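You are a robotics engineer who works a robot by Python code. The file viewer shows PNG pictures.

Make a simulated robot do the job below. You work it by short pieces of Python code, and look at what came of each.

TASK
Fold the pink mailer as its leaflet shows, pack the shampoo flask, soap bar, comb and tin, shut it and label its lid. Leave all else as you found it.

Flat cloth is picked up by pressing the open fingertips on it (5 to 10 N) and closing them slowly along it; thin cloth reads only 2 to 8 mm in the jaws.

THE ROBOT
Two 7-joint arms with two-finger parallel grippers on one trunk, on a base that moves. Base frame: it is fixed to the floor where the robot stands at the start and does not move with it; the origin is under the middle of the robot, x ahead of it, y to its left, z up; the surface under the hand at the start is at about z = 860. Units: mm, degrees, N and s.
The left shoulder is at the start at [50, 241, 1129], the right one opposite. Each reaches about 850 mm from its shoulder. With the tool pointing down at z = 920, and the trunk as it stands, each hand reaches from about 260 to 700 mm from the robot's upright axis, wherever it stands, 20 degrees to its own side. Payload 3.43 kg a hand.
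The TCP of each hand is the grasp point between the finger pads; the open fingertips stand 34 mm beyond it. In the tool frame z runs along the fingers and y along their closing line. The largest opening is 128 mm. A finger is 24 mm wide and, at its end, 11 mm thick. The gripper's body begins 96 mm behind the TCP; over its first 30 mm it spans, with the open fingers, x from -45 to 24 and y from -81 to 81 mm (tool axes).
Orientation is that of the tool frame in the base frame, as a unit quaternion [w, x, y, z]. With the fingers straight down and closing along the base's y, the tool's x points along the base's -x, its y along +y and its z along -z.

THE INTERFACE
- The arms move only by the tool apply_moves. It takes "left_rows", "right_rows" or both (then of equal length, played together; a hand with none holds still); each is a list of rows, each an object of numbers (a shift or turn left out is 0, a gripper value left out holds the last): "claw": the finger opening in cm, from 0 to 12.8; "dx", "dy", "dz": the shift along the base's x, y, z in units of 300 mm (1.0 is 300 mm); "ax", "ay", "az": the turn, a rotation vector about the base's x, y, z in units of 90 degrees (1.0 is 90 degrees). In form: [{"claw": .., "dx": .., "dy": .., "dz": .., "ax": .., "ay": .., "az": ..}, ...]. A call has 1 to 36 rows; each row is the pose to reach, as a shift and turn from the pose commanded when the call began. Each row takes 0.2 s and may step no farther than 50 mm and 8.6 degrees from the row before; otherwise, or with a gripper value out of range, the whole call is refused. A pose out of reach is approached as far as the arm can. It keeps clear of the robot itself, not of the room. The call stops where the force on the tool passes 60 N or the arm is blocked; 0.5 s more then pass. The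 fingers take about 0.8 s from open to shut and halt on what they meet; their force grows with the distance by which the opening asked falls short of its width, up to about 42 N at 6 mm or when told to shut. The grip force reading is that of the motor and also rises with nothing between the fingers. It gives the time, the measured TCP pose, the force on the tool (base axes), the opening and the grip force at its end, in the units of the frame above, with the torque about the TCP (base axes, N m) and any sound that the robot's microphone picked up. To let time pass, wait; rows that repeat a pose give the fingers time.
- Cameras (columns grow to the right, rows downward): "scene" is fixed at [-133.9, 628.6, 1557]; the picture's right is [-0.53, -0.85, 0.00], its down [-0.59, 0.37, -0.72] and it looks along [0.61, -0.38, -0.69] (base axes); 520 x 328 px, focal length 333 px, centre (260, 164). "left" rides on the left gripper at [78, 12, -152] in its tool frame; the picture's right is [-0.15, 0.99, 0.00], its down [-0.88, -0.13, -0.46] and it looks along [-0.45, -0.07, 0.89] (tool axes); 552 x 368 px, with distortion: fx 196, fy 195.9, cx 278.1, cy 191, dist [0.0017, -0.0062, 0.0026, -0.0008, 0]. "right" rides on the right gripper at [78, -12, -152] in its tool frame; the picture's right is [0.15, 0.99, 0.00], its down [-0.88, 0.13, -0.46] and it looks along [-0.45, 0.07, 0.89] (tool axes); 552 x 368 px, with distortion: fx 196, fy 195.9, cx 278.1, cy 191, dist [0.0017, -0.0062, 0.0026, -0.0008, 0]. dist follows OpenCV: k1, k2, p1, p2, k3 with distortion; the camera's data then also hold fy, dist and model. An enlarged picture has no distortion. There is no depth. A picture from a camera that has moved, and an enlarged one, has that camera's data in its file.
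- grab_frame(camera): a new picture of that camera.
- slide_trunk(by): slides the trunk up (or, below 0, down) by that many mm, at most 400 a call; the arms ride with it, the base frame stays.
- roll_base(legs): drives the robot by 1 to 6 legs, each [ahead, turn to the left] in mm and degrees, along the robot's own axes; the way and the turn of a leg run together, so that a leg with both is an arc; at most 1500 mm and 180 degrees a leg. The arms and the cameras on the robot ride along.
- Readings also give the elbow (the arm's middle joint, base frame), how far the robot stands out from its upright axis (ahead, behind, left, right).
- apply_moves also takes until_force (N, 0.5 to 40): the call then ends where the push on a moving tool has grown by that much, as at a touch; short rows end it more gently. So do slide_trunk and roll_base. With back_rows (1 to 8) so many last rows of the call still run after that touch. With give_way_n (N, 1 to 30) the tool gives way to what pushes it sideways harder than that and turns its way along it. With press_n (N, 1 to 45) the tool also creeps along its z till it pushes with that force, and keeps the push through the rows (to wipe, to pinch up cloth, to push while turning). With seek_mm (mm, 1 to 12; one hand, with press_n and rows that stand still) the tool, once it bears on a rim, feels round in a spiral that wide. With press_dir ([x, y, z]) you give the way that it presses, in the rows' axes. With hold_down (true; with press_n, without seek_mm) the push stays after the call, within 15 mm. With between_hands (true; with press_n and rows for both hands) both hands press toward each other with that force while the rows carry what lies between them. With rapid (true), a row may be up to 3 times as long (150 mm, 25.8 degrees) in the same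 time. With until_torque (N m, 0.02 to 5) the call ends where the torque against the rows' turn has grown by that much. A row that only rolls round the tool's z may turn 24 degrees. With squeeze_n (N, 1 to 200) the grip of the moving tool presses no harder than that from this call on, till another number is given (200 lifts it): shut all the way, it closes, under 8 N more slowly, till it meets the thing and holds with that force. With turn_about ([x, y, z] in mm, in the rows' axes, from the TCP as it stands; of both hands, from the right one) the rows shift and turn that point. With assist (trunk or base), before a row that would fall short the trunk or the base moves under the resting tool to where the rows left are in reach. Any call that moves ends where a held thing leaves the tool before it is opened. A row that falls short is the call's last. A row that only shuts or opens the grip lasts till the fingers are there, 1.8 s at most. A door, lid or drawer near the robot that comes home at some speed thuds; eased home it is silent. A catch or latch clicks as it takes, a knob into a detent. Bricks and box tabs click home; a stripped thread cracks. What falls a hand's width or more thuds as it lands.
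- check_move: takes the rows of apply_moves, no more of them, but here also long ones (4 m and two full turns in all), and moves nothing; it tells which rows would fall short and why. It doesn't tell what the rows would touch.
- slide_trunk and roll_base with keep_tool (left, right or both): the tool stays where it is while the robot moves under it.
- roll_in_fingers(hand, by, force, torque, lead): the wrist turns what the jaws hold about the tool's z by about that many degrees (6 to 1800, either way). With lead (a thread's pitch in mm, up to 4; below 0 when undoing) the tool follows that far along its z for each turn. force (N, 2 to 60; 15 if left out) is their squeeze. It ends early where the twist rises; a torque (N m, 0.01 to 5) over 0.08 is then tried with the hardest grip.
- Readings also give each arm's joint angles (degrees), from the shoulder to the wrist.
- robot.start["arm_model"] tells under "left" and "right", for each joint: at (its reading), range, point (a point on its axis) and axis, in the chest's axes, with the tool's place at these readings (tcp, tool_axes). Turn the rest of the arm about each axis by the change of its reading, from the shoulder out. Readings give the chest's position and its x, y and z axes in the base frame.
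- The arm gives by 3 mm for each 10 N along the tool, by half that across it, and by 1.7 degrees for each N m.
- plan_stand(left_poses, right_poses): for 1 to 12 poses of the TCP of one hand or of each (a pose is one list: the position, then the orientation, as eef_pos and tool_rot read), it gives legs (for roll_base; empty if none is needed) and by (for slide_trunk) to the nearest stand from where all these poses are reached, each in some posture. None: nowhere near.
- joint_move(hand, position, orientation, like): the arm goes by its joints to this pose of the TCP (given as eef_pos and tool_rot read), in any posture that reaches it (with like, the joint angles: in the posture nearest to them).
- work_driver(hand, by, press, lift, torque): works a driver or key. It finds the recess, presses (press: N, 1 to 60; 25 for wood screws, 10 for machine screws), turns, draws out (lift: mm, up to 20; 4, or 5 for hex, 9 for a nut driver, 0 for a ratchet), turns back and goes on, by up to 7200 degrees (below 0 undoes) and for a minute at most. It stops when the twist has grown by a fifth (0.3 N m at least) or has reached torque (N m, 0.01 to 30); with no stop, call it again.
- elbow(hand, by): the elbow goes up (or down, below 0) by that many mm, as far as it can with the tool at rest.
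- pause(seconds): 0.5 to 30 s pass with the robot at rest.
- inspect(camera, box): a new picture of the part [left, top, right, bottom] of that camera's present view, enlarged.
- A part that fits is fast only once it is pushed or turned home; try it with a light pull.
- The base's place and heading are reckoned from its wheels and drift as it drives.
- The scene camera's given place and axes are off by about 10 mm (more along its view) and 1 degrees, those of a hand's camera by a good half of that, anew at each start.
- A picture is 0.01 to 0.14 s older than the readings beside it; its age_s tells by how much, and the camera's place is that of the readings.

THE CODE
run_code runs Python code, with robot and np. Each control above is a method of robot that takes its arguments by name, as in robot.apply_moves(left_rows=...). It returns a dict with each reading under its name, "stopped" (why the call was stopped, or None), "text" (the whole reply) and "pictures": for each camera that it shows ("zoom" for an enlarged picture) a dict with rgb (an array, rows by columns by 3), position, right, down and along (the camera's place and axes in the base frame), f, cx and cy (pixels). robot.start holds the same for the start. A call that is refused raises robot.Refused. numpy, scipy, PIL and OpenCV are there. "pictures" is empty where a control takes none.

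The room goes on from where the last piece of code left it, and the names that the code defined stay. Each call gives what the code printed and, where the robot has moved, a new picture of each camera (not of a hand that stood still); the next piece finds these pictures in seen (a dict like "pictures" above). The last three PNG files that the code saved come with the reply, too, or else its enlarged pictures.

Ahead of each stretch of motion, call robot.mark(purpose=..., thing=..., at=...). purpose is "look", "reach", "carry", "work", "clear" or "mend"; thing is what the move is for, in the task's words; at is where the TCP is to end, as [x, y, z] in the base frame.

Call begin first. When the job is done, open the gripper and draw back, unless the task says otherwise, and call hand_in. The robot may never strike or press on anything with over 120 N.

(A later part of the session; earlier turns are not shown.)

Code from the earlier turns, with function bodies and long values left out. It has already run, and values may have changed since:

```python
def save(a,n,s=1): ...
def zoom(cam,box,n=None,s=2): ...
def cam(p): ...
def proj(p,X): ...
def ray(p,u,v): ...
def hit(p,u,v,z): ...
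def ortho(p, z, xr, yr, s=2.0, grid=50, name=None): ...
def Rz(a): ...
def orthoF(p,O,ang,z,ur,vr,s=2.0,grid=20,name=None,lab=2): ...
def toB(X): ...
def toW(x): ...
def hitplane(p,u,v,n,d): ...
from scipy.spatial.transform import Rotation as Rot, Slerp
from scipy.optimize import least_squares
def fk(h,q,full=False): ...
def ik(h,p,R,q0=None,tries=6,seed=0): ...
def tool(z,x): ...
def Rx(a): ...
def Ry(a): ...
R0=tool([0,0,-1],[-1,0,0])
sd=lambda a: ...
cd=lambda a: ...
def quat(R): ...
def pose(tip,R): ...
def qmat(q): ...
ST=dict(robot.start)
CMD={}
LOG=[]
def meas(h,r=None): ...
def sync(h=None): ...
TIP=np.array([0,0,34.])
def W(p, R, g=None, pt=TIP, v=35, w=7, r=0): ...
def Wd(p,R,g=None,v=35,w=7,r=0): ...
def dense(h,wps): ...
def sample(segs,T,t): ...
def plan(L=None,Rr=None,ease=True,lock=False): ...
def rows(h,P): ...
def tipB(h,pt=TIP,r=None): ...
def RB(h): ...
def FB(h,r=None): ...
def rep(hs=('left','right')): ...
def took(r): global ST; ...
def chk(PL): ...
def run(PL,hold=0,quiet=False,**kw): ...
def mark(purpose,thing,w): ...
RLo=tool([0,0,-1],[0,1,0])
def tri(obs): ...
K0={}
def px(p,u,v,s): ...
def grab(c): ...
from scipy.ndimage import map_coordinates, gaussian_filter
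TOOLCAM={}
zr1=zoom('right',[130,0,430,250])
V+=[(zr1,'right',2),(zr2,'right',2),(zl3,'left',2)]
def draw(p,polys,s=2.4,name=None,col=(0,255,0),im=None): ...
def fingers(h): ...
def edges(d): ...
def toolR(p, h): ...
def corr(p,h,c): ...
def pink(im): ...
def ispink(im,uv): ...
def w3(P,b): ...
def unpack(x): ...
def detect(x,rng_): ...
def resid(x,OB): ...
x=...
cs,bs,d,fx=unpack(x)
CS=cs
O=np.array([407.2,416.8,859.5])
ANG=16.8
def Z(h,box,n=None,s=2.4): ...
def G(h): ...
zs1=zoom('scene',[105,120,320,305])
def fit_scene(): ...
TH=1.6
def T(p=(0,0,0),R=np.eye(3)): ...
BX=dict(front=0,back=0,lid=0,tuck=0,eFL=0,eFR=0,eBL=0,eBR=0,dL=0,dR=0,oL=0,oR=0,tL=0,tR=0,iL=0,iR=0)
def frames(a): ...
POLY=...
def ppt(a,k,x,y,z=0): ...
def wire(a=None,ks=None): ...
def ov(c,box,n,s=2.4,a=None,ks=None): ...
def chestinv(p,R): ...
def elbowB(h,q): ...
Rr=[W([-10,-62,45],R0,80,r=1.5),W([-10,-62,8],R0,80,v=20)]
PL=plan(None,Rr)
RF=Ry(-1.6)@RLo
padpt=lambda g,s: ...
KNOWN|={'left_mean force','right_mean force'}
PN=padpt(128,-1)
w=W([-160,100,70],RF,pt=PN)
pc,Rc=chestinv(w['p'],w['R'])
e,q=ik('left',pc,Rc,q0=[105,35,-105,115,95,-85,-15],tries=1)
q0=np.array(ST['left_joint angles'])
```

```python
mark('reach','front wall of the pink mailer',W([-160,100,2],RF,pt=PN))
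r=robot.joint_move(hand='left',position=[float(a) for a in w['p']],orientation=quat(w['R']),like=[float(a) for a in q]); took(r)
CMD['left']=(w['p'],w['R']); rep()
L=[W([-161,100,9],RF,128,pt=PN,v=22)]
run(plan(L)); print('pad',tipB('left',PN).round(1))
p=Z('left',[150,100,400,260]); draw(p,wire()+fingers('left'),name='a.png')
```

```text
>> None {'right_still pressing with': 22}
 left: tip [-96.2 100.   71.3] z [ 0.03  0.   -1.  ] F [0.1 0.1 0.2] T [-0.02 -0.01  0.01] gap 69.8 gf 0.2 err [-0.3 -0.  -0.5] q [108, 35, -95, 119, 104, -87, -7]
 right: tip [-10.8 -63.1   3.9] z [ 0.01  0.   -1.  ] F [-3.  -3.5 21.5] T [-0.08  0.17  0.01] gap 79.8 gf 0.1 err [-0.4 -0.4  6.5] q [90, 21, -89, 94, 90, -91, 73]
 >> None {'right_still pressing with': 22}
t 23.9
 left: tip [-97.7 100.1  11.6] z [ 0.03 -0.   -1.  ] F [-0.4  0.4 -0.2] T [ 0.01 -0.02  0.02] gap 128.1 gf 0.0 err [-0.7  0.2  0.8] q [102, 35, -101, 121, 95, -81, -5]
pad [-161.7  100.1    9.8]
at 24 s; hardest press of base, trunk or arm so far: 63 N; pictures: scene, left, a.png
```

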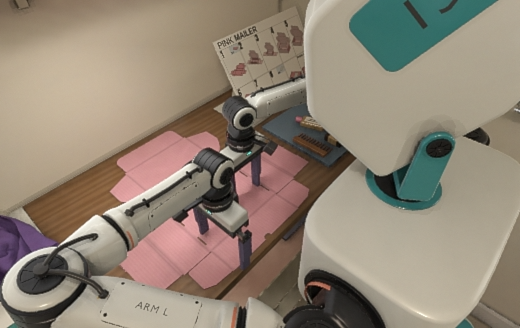

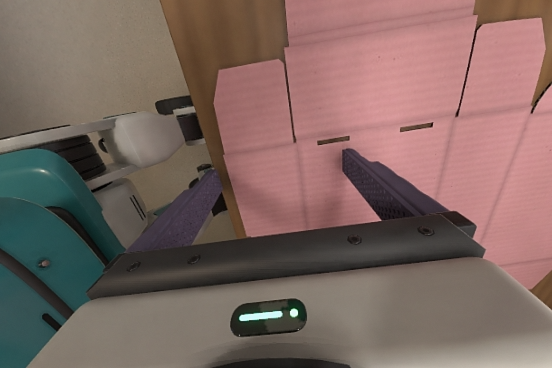

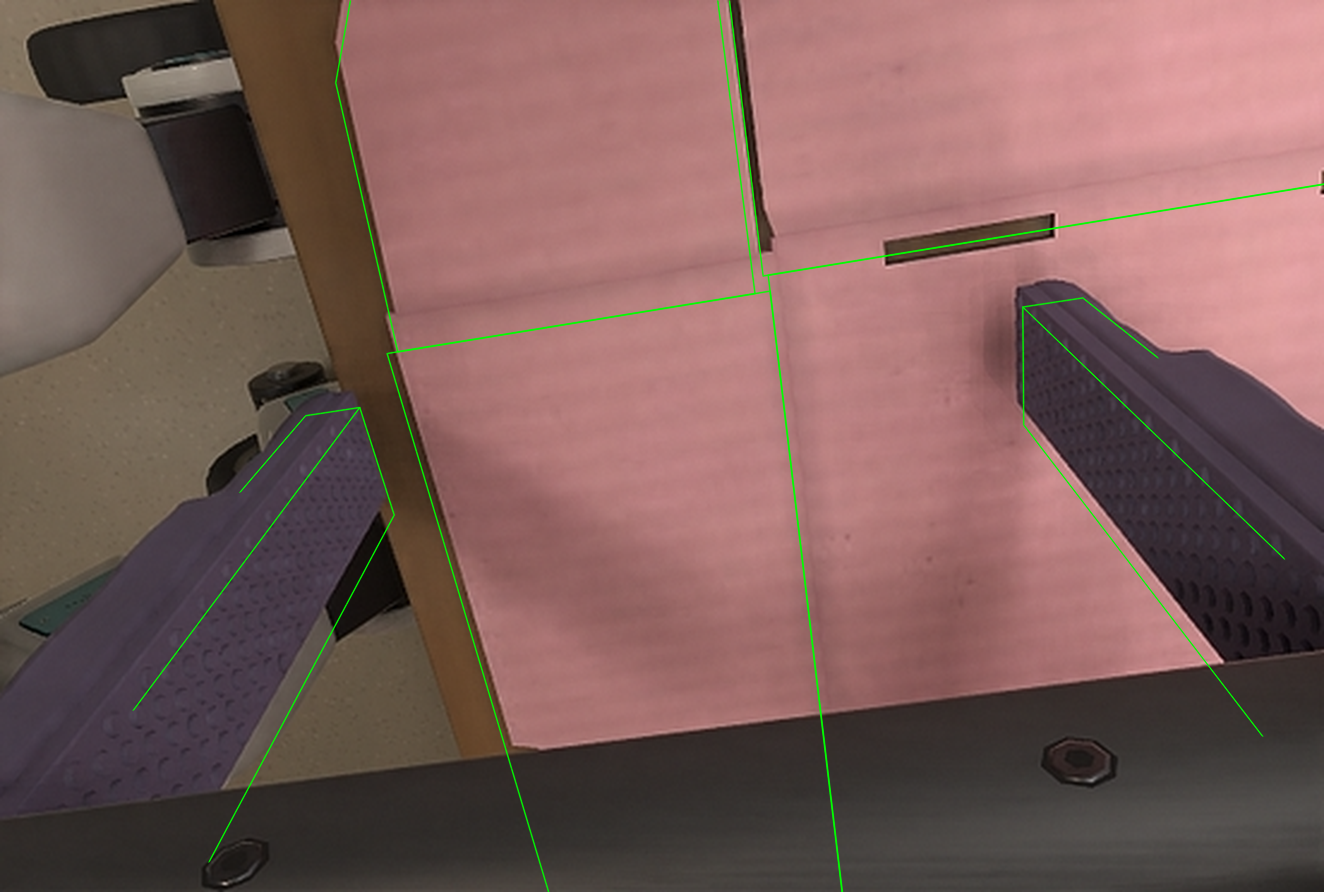

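```python
KNOWN|={'right_still pressing with','left_still pressing with'}
za=zoom('left',[200,0,552,235]); zb=zoom('right',[20,0,300,235]); zc=zoom('right',[270,0,552,260])
V+=[(za,'left',2),(zb,'right',2),(zc,'right',2)]
for h in ('left','right'):
    p,R=meas(h); g=grab(h); C,Rc=cam(g); print(h,((C-p)@R).round(1),np.degrees(Rot.from_matrix((Rc@R).T@TOOLCAM[h][1]).as_rotvec()).round(2))
print(ST['robot x, y, heading'],ST['chest position'])
for rg in (9,9,6,4,3.5):
    OB=detect(x,rg); s=least_squares(resid,x,args=(OB,),loss='soft_l1',f_scale=.5); x=s.x; print(len(OB),np.bincount([o[0] for o in OB]),np.sqrt(np.mean(s.fun[:len(OB)]**2))*3)
cs,bs,d,fx=unpack(x); print({k:v.round(2) for k,v in cs.items()},[b.round(2) for b in bs],{k:round(float(v),1) for k,v in d.items()},fx)
vi=np.array([o[0] for o in OB]); print([round(float(np.sqrt(np.mean(s.fun[:len(OB)][vi==i]**2))*3),2) for i in range(len(V))])
```

```text
left [  75.7   11.6 -152.9] [ 0.18 -0.02  0.04]
right [  78.2  -11.2 -152. ] [ 0.21  0.25 -0.09]
[-30.4, 274.6, 16.8] [-33.0, 274.5, 1130.3]
1256 [ 72 123 156 153  94  83  90  12 137  85  56  44  66  85] 0.426312351952084
1305 [ 72 123 156 153  93  82  93  31 137  85  68  69  62  81] 0.5311841732543932
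1324 [ 73 124 156 153  96  83  95  31 137  85  75  70  62  84] 0.4600246981367466
1339 [ 73 126 160 157  98  83  95  26 138  85  75  70  65  88] 0.38919155076745626
1341 [ 73 126 160 157  98  85  96  25 138  85  75  70  65  88] 0.3797758161069972
{'left': array([-1.05,  3.64, -0.99,  0.3 ,  0.28, -0.85]), 'right': array([-0.8 ,  0.49, -3.32,  1.41, -0.02,  0.35])} [array([412.07, 411.2 ,  15.54, 860.88]), array([410.62, 413.57,  15.53, 860.88]), array([408.54, 419.44,  16.55, 860.88])] {'fw': 156.5, 'ear': 194.4, 'iw': 283.6, 'iw0': 75.9, 'iw1': 73.2, 's0': 114.2, 's1': 118.8, 'su0': 25.4, 'su1': 58.1, 'df': 180.6, 'tk': 383.7, 'tv': 107.0, 'slit': 80.0} 1.3474906425138335
[0.3, 0.2, 0.22, 0.39, 0.41, 0.35, 0.39, 1.42, 0.27, 0.17, 0.57, 0.3, 0.29, 0.32]
at 24 s; hardest press of base, trunk or arm so far: 63 N; pictures: 056_zoom.png, 057_zoom.png, 058_zoom.png
```

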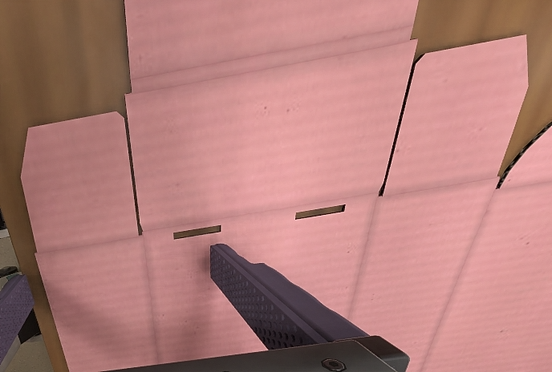

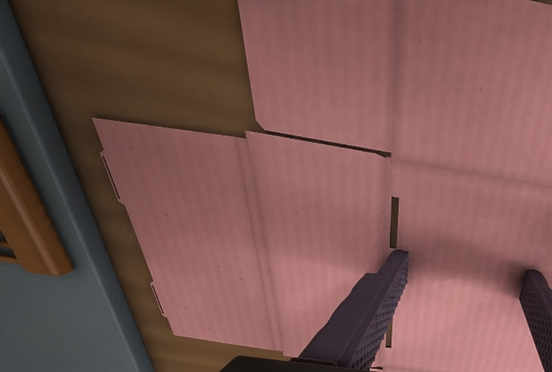

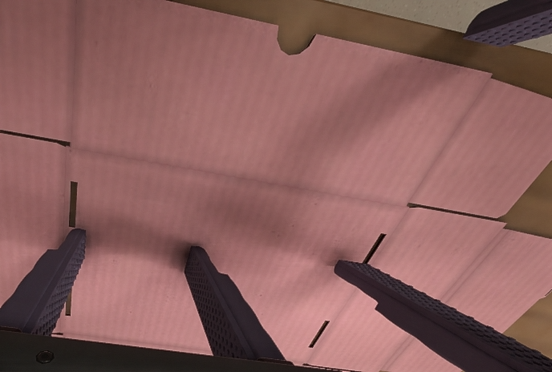

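```python
CS.update(cs); O=np.array([408.5,419.4,860.0]); ANG=16.55
CS['scene']=fit_scene()
L=[W([-160.5,100,-2],RF,128,pt=PN,v=1.2)]
r=run(plan(L,ease=False),until_force=2.0); print('pad',tipB('left',PN).round(1),'cmd',toB(CMD['left'][0]+CMD['left'][1]@PN).round(1))
p=Z('right',[420,10,552,100],'a.png')
```

```text
83 1.0143954154461297 [ 3.12  2.08 -2.87 -0.09  1.   -0.52]
107 0.4203135014180301 [ 2.57  2.33 -3.58 -0.11  0.97 -0.54]
105 0.1423066962047672 [ 2.63  2.6  -3.64 -0.13  0.97 -0.55]
186 0.1251498681492284 [ 2.81  2.7  -3.67 -0.13  0.98 -0.55]
 >> stopped in row 10 (left hand): the force on the tool changed by as much as was asked; the commanded pose now lies on the row's line, as far along as the tool got {'stopped in row 10 (left hand)': "the force on the tool changed by as much as was asked; the commanded pose now lies on the row's line, as far along as the tool got"}
t 26.3
 left: tip [-96.2 100.5   2.4] z [ 0.03  0.   -1.  ] F [-0.8  0.9  1.6] T [0.06 0.09 0.03] gap 128.1 gf 0.1 err [0. 0. 0.] q [101, 35, -102, 120, 94, -81, -6]
pad [-160.1  100.2    0.7] cmd [-160.1  100.2    0.7]
at 26 s; hardest press of base, trunk or arm so far: 63 N; pictures: scene, left, a.png
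```

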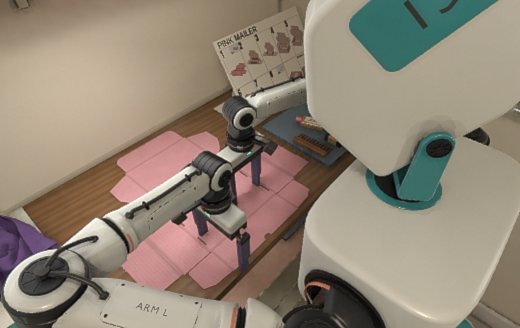

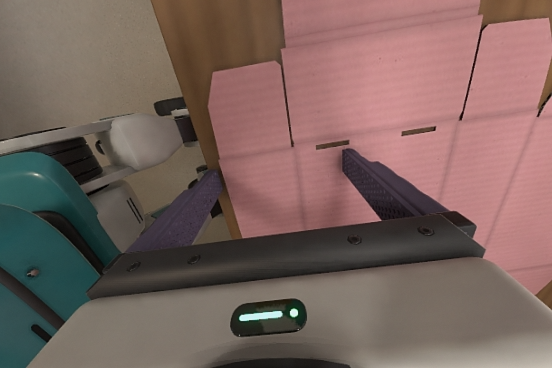

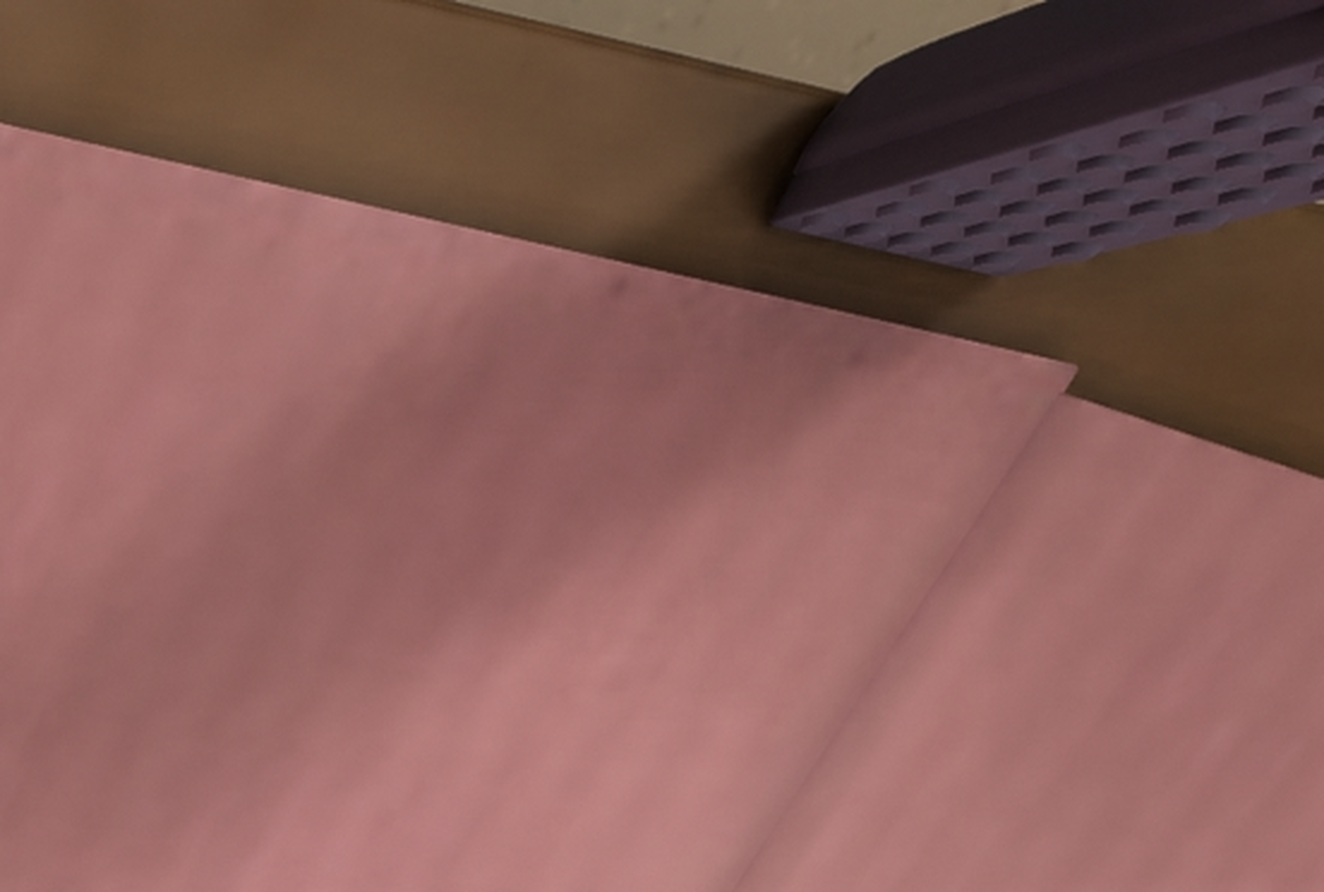

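```python
def cmdB(h,pt=TIP): return toB(CMD[h][0]+CMD[h][1]@np.array(pt,float))
def cmdR(h): return Rz(ANG).T@CMD[h][1]
def took(r):
    global ST
    ST={**ST,**r}; LOG.append(r.get('text'))
    ex={k:v for k,v in r.items() if k not in KNOWN and not k.startswith('stopped')}
    if r.get('stopped') or ex: print(' >>',r.get('stopped'),ex or '')
c=cmdB('left',PN)
L=[W(c+[7,0,0],cmdR('left'),128,pt=PN,v=.7)]
mark('work','front wall of the pink mailer',L[-1])
r=run(plan(L,ease=False),until_force=5.0); print('pad',tipB('left',PN).round(1)); rep(['right'])
p=Z('right',[420,10,552,100],'a.png')
```

```text
t 28.7
 left: tip [-91.7  98.9   1.6] z [ 0.02  0.   -1.  ] F [-3.6  0.  -0.3] T [ 0.03  0.09 -0.05] gap 128.1 gf 0.1 err [-2.4 -1.7 -0.8] q [101, 35, -102, 119, 94, -81, -7]
pad [-155.7   98.7    0.2]
 right: tip [-12.4 -65.3   3.5] z [ 0.01  0.   -1.  ] F [-1.4 -3.3 21.4] T [-0.05  0.15  0.02] gap 79.8 gf 0.1 err [-0.4 -0.4  6.6] q [90, 21, -90, 94, 90, -90, 73]
at 29 s; hardest press of base, trunk or arm so far: 63 N; pictures: scene, left, a.png
```

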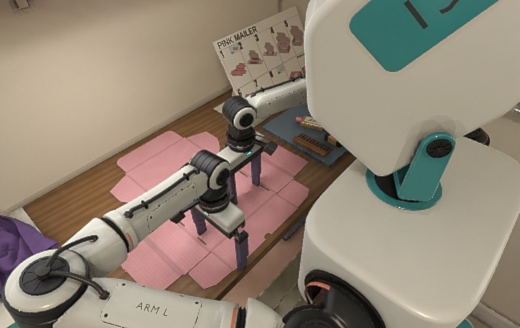

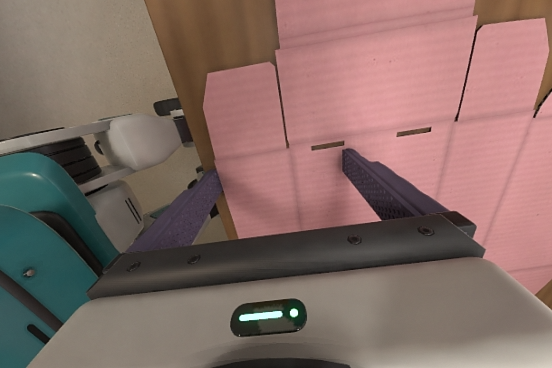

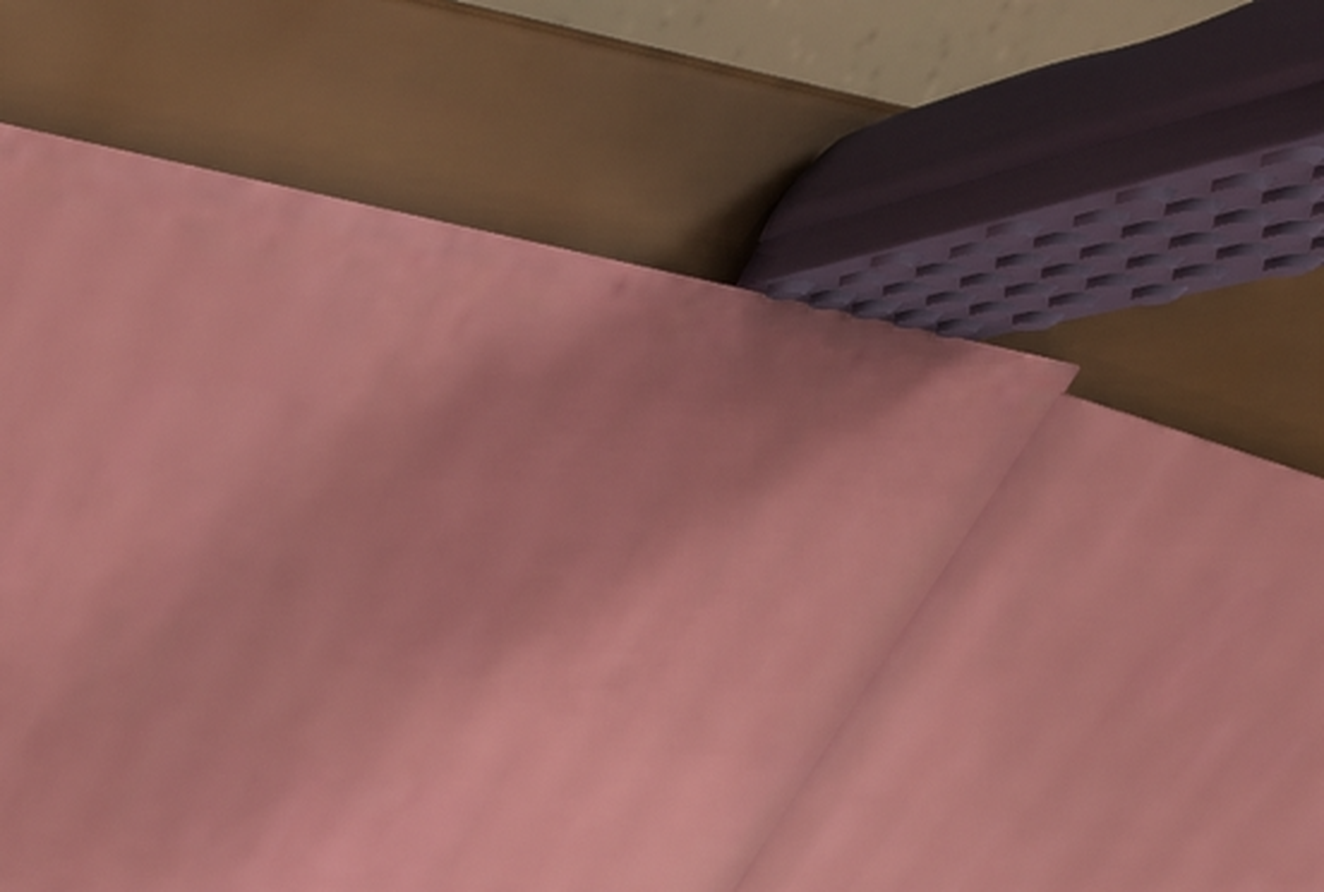

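```python
UX=Rz(ANG)@np.array([1.,0,0]); VY=Rz(ANG)@np.array([0,1.,0])
c=cmdB('left',PN); Rc=cmdR('left')
L=[W(c+[77.3*(1-cd(a))+0.3,0,77.3*sd(a)],Rc,128,pt=PN,v=vv) for a,vv in [(2,1.5),(6,3),(12,4),(18,4),(24,4),(30,4)]]
mark('work','front wall of the pink mailer',L[-1])
r=run(plan(L,ease=False),hold=2,press_n=6,press_dir=UX.tolist()); print('pad',tipB('left',PN).round(1),r.get('left_mean force')); rep(['right'])
p=ov('right',[300,0,552,170],'a.png',a={**BX,'front':30})
```

```text
t 32.0
 left: tip [-61.4  99.2  39.6] z [ 0.03  0.   -1.  ] F [-0.3  0.9  0.4] T [ 0.02  0.   -0.02] gap 128.1 gf 0.1 err [0. 0. 0.] q [104, 34, -98, 113, 99, -85, -13]
pad [-125.4   99.1   37.9] [-0.04, 0.13, -0.14]
 right: tip [-13.7 -64.7   3.1] z [ 0. -0. -1.] F [-1.2 -1.7 21.1] T [-0.12  0.13 -0.12] gap 79.9 gf 0.0 err [-1.4  0.3  6.2] q [90, 21, -90, 94, 90, -90, 73]
at 32 s; hardest press of base, trunk or arm so far: 63 N; pictures: scene, left, a.png
```

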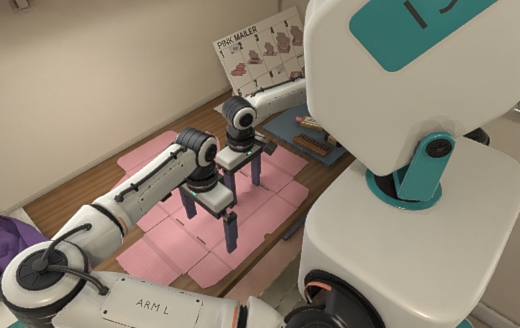

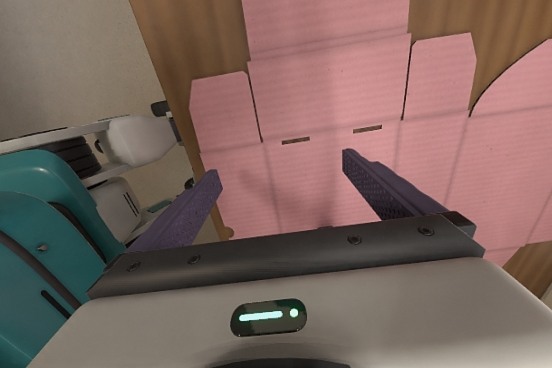

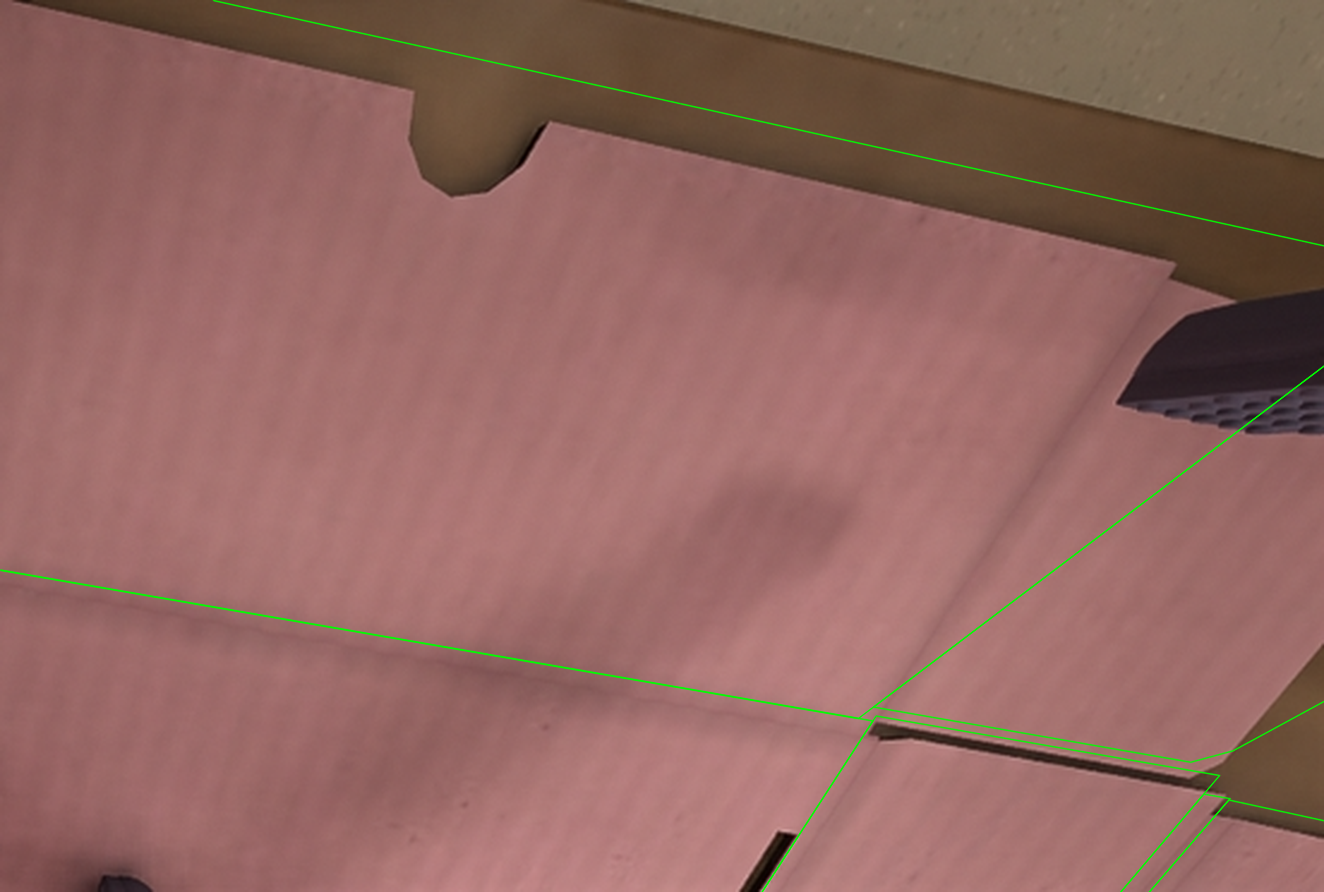

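```python
def snap(q,X,Nrm,rg,thr=50):
    # strongest pink-to-other edge along Nrm through X; returns pixel or None
    im=q['rgb']
    if '_red' not in q: q['_red']=gaussian_filter(im[...,0].astype(float)+im[...,2],.4)
    ts=np.arange(-rg,rg+.01,.2); Xs=X+ts[:,None]*Nrm; C,Rc=cam(q)
    if ((Xs-C)@Rc[2]).min()<60: return None
    uv=proj(q,Xs)
    if uv.min()<3 or uv[:,0].max()>im.shape[1]-4 or uv[:,1].max()>im.shape[0]-4: return None
    ok,c=ispink(im,uv)
    if ((c[:,2]>c[:,1]*1.02)&(c[:,0]<c[:,1]*1.25)).any(): return None
    val=map_coordinates(q['_red'],[uv[:,1],uv[:,0]],order=3,prefilter=False); k=np.argmax(-np.gradient(val))
    if k<5 or k>len(ts)-4 or not ok[max(k-8,0)] or val[max(k-8,0)]-val[k:].min()<thr: return None
    return uv[k]
def fitflat(qs,sel,b0=None,rgs=(5,4,3),dz=True):
    P,N=edges(d); m=np.array([sel(*a) for a in P]); P,N=P[m],N[m]
    b=np.r_[O[:2],ANG,O[2]+1.3] if b0 is None else np.array(b0,float); z0=b[3]
    for rg in rgs:
        X=w3(P,b); Nw=w3(N,np.r_[0,0,b[2],0]); ob=[]
        for q in qs:
            o=[(i,snap(q,X[i],Nw[i],rg)) for i in range(len(P))]; o=[a for a in o if a[1] is not None]
            if o: ob.append((q,np.array([a[0] for a in o]),np.array([a[1] for a in o])))
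        def f(b):
            out=[]
            for q,idx,UV in ob:
                a=proj(q,w3(P[idx],b)); t=proj(q,w3(P[idx]+np.c_[-N[idx,1],N[idx,0]],b))-a; t/=np.linalg.norm(t,axis=1)[:,None]; e=UV-a
                out.append((e[:,0]*t[:,1]-e[:,1]*t[:,0])/q['f']*np.linalg.norm(w3(P[idx],b)-q['position'],axis=1))
            return np.r_[np.concatenate(out),(b[3]-z0)*(.5 if dz else 50)]
        s=least_squares(f,b,loss='soft_l1',f_scale=.5); b=s.x
    print('fit',[len(o[1]) for o in ob],round(float(np.sqrt(np.mean(s.fun**2))),2),b.round(2),'shift',toB([b[0],b[1],b[3]]).round(1),round(b[2]-ANG,2)); return b
ql=[Z('left',[160,0,552,235])]; qr=[Z('right',[20,0,300,235]),Z('right',[270,0,552,260])]
sel=lambda u,v: u>-80
fitflat(ql,sel); fitflat(qr,sel); b=fitflat(ql+qr,sel)
O=np.array([b[0],b[1],860.]); ANG=b[2]
draw(ql[0],wire(),name='a.png'); draw(qr[1],wire(),name='b.png');
```

```text
fit [66] 0.37 [409.74 421.03  15.91 861.7 ] shift [1.7 1.2 1.7] -0.64
fit [60, 87] 0.22 [410.5  421.15  16.23 862.64] shift [2.4 1.1 2.6] -0.32
fit [66, 60, 87] 0.46 [410.48 421.12  16.2  862.6 ] shift [2.4 1.1 2.6] -0.35
at 32 s; hardest press of base, trunk or arm so far: 63 N; pictures: a.png, b.png
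```

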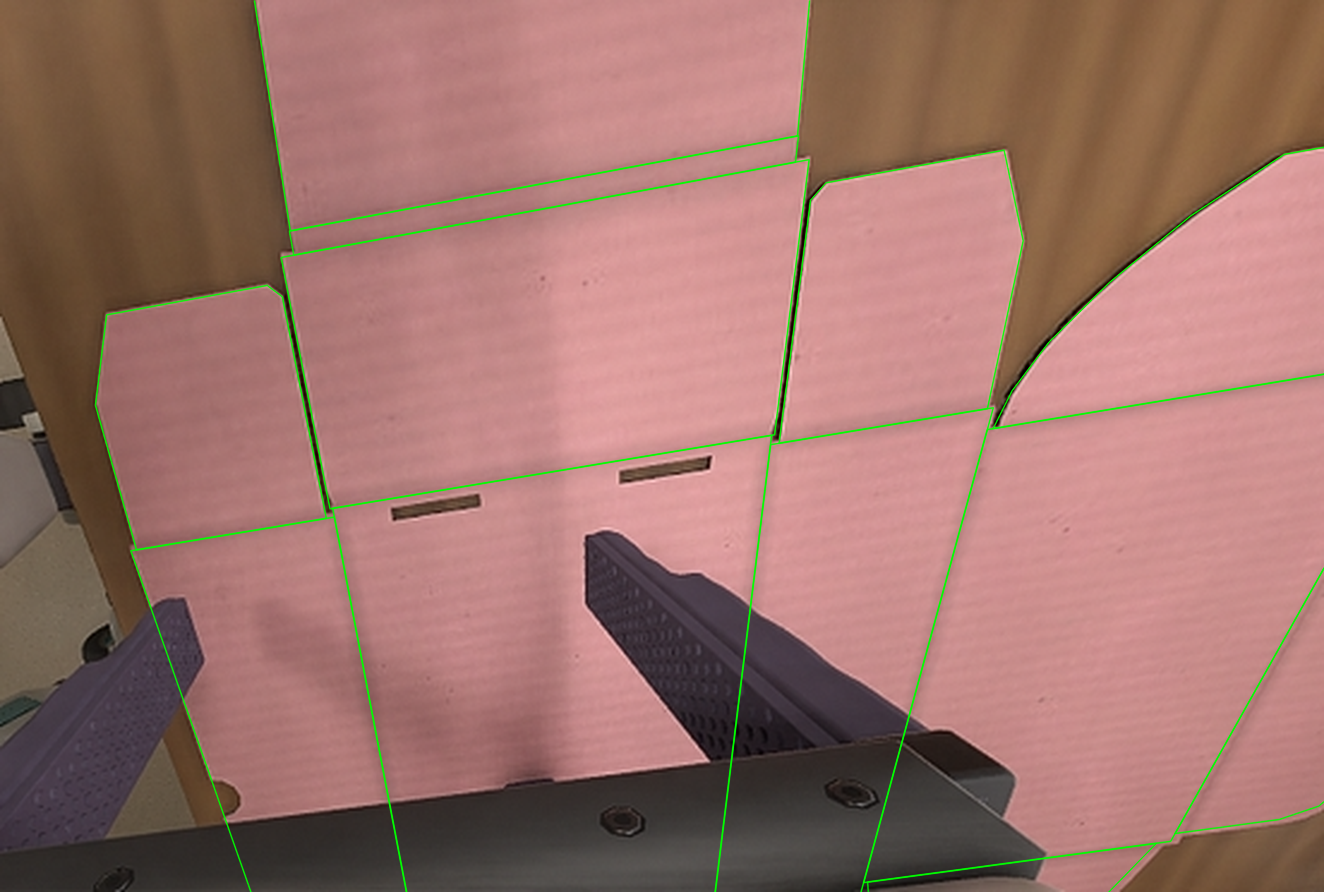

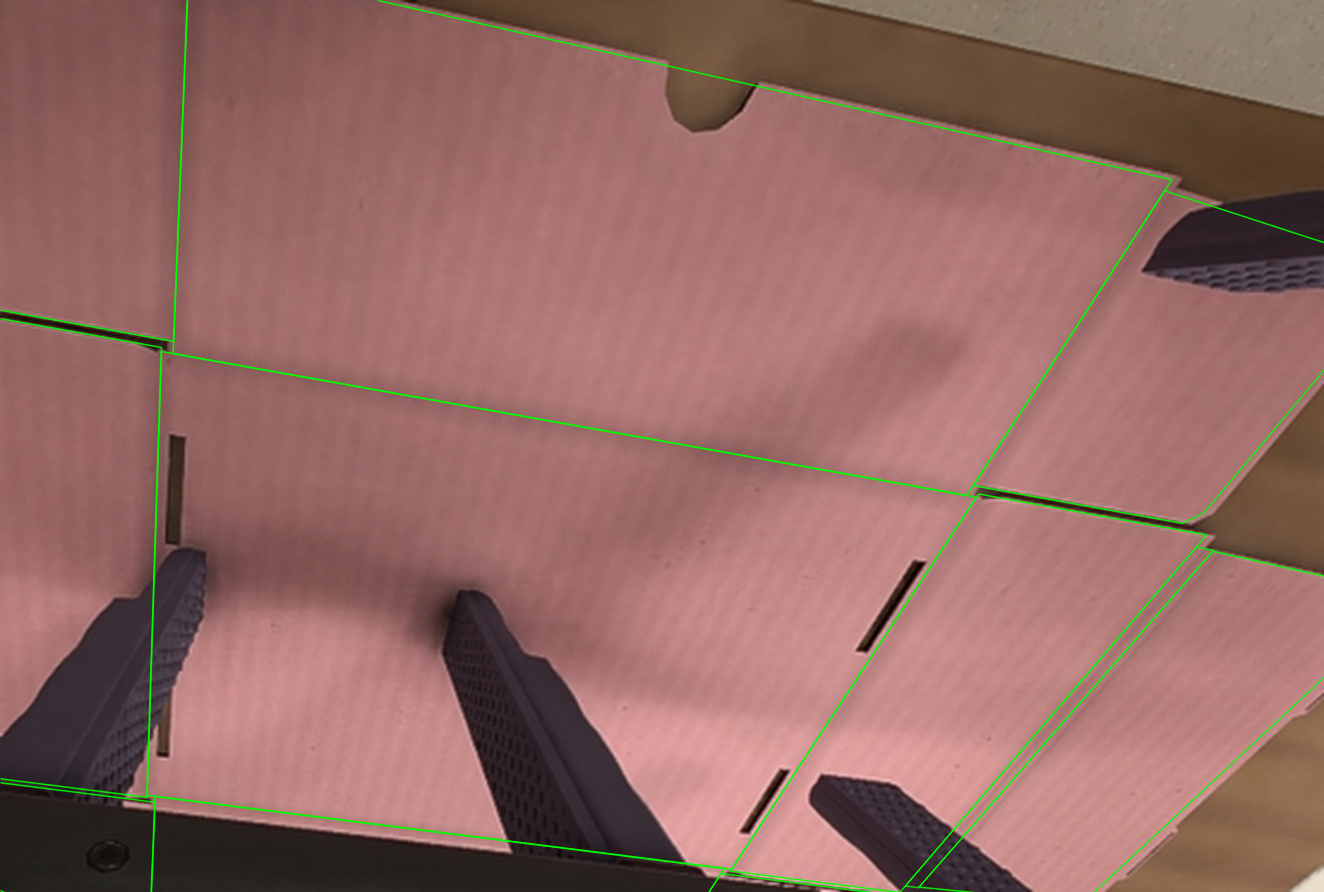

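```python
RF=Ry(-1.4)@RLo
L=[W([-161,100,14],RF,128,pt=PN,v=15,r=1),W([-161,100,3],RF,128,pt=PN,v=6)]
mark('mend','front wall of the pink mailer',W([-156,100,0],RF,pt=PN))
run(plan(L),quiet=True); print(tipB('left',PN).round(1))
r=run(plan([W([-160,100,-3],RF,128,pt=PN,v=1.0)],ease=False),until_force=2.0); print('pad',tipB('left',PN).round(1))
c=cmdB('left',PN)
r=run(plan([W(c+[9,0,0],cmdR('left'),128,pt=PN,v=.8)],ease=False),until_force=5.5); print('pad',tipB('left',PN).round(1))
p=Z('right',[420,10,552,100],'a.png')
```

```text
[-161.5   99.5    4. ]
 >> stopped in row 6 (left hand): the force on the tool changed by as much as was asked; the commanded pose now lies on the row's line, as far along as the tool got 
t 35.2
 left: tip [-96.2 100.3   2. ] z [ 0.03 -0.   -1.  ] F [0.9 0.3 0.8] T [ 0.    0.15 -0.01] gap 128.1 gf 0.0 err [0. 0. 0.] q [100, 36, -100, 120, 93, -82, -7]
pad [-160.1  100.4    0.2]
 >> stopped in row 10 (left hand): the force on the tool changed by as much as was asked; the commanded pose now lies on the row's line, as far along as the tool got 
t 37.8
 left: tip [-92.8 100.8   2. ] z [ 0.02  0.   -1.  ] F [-1.7  0.7  0.8] T [ 0.01  0.05 -0.05] gap 128.1 gf 0.1 err [0. 0. 0.] q [100, 36, -100, 119, 94, -82, -8]
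pad [-156.8  101.     0.4]
at 38 s; hardest press of base, trunk or arm so far: 63 N; pictures: scene, left, a.png
```

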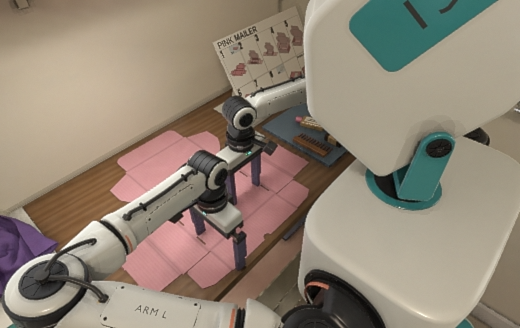

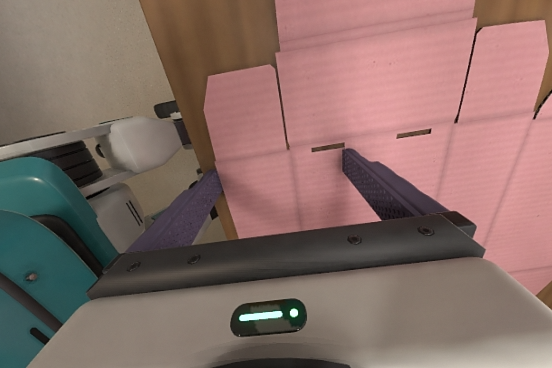

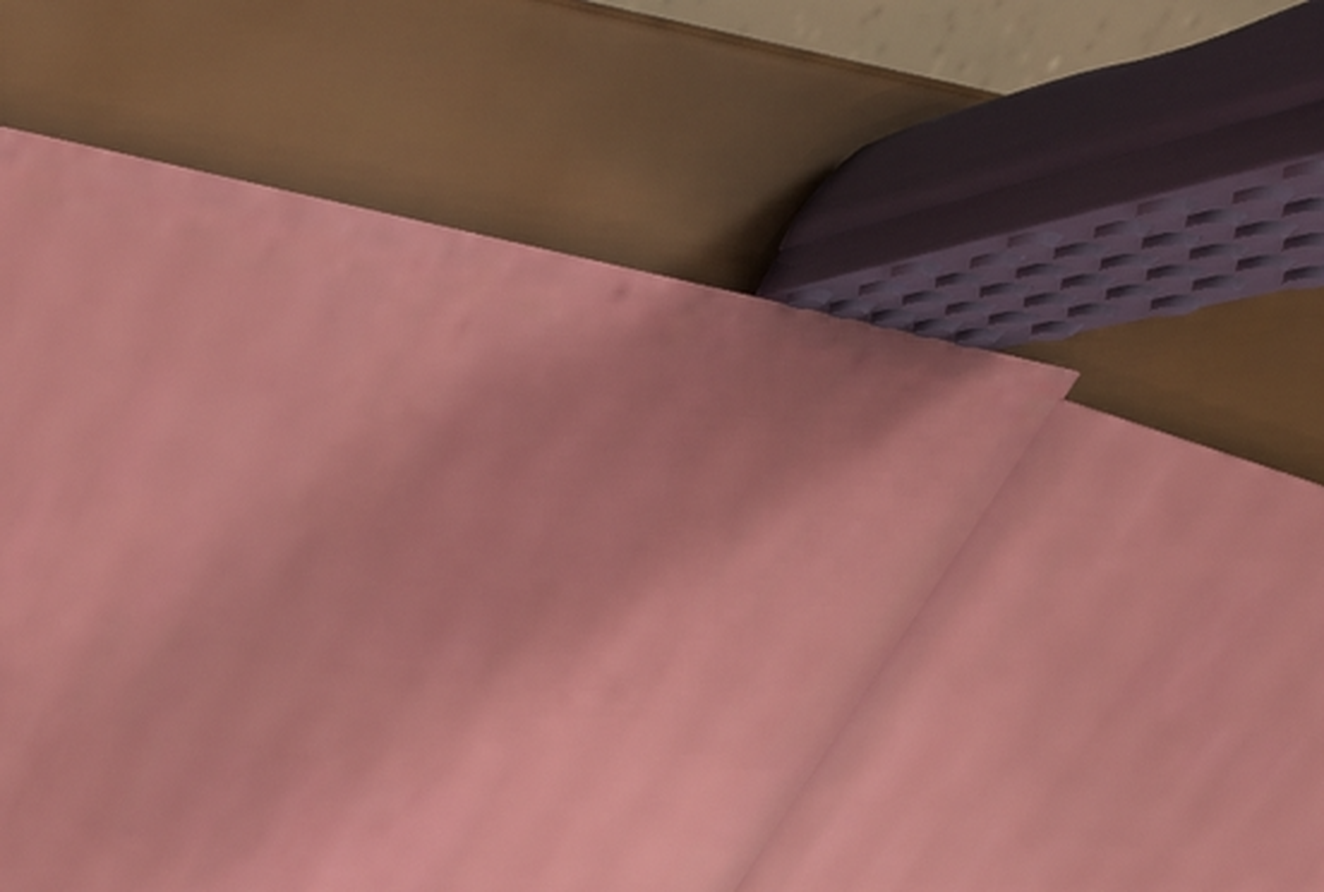

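```python
c0=cmdB('left',PN); Rc=cmdR('left')
def mf(h,r): 
    return (np.array(r[h+'_mean force'])@Rz(ANG)).round(2) if h+'_mean force' in r else None
L=[W(c0+[1.8,0,0],Rc,128,pt=PN,v=.9),W(c0+[2.3,0,6],Rc,128,pt=PN,v=2)]
r=run(plan(L,ease=False),hold=2); print('pad',tipB('left',PN).round(1),mf('left',r),mf('right',r))
p=Z('right',[420,10,552,100],'a.png'); p=Z('left',[190,140,260,230],'b.png')
```

```text
t 39.4
 left: tip [-92.4 101.8   6.4] z [ 0.02  0.   -1.  ] F [-3.  -0.4 -2. ] T [-0.05  0.05 -0.03] gap 128.1 gf 0.2 err [-1.7  0.9 -1.6] q [100, 36, -100, 119, 94, -83, -8]
pad [-156.4  101.9    5.1] [-3.35  0.02 -1.29] [-0.55 -1.75 21.22]
at 39 s; hardest press of base, trunk or arm so far: 63 N; pictures: scene, left, a.png, b.png
```

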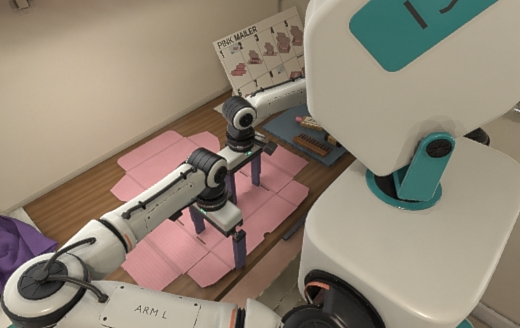

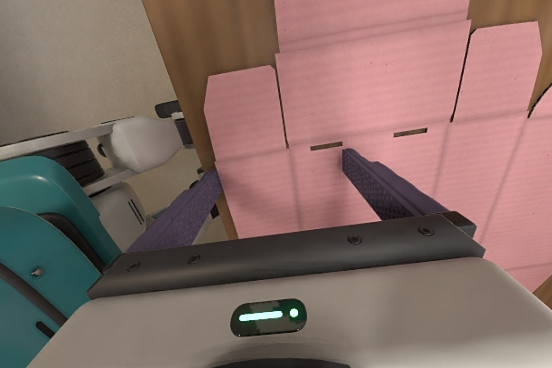

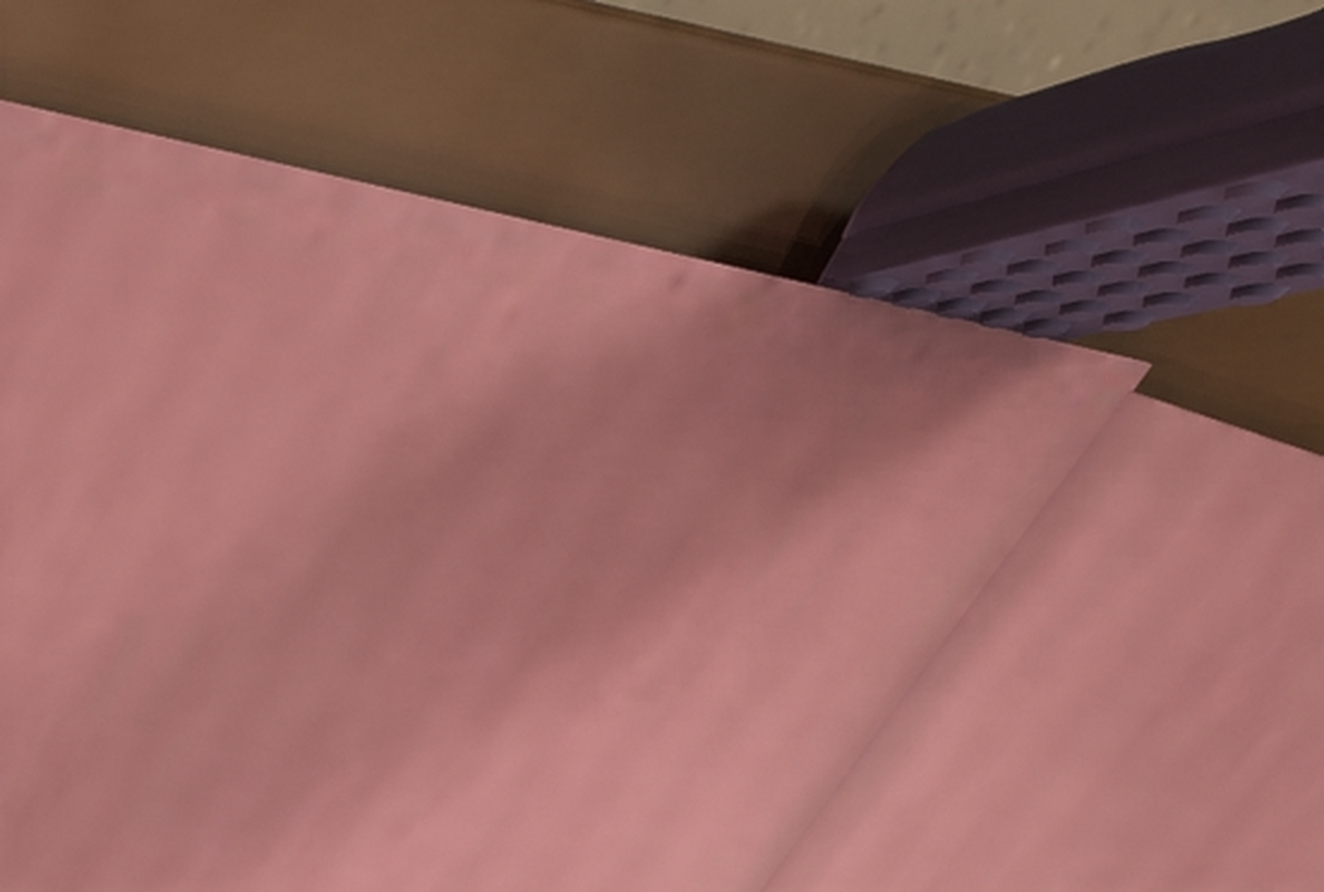

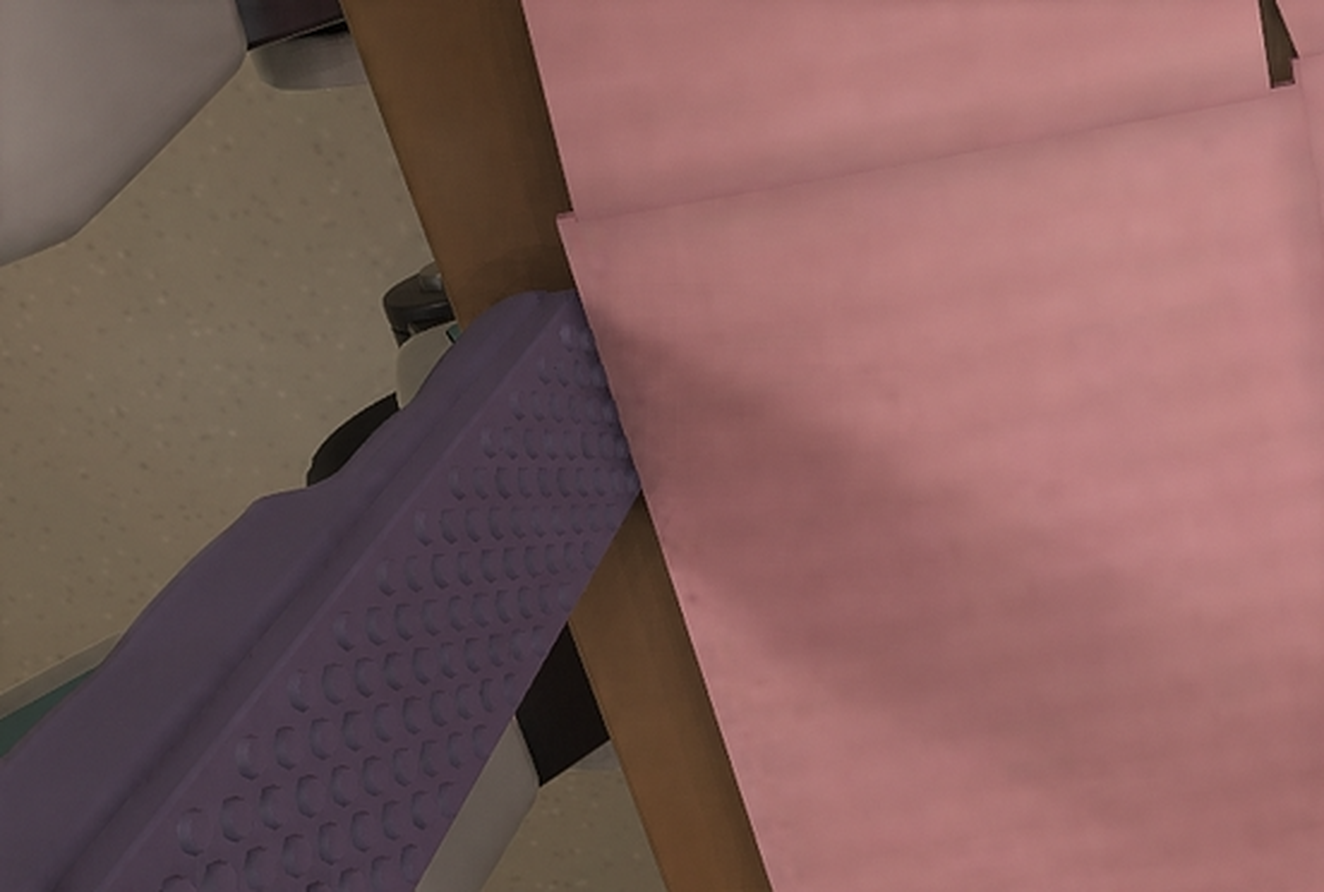

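```python
def moment(h,pt,r,hinge,axis):
    F=mf(h,r); p=tipB(h,pt); return round(float(np.cross(p-np.array(hinge),-F)@np.array(axis))/1000,3)
for du,hh in [(5.0,12),(7.5,20)]:
    L=[W(c0+[du,0,hh],Rc,128,pt=PN,v=3)]
    r=run(plan(L,ease=False),hold=2,quiet=True); print('pad',tipB('left',PN).round(1),mf('left',r),mf('right',r),moment('left',PN,r,[-79,0,1],[0,1,0]))
    if mf('left',r)[0]>-1: break
p=Z('right',[420,10,552,100],'a.png'); p=Z('left',[190,140,260,230],'b.png')
```

```text
pad [-155.6  101.5   11.3] [-5.56  1.87 -1.94] [ 0.37 -1.74 21.1 ] 0.206
pad [-148.6  100.    20. ] [-0.1   0.25 -0.18] [ 0.17 -1.65 20.89] 0.014
at 42 s; hardest press of base, trunk or arm so far: 63 N; pictures: scene, left, a.png, b.png
```

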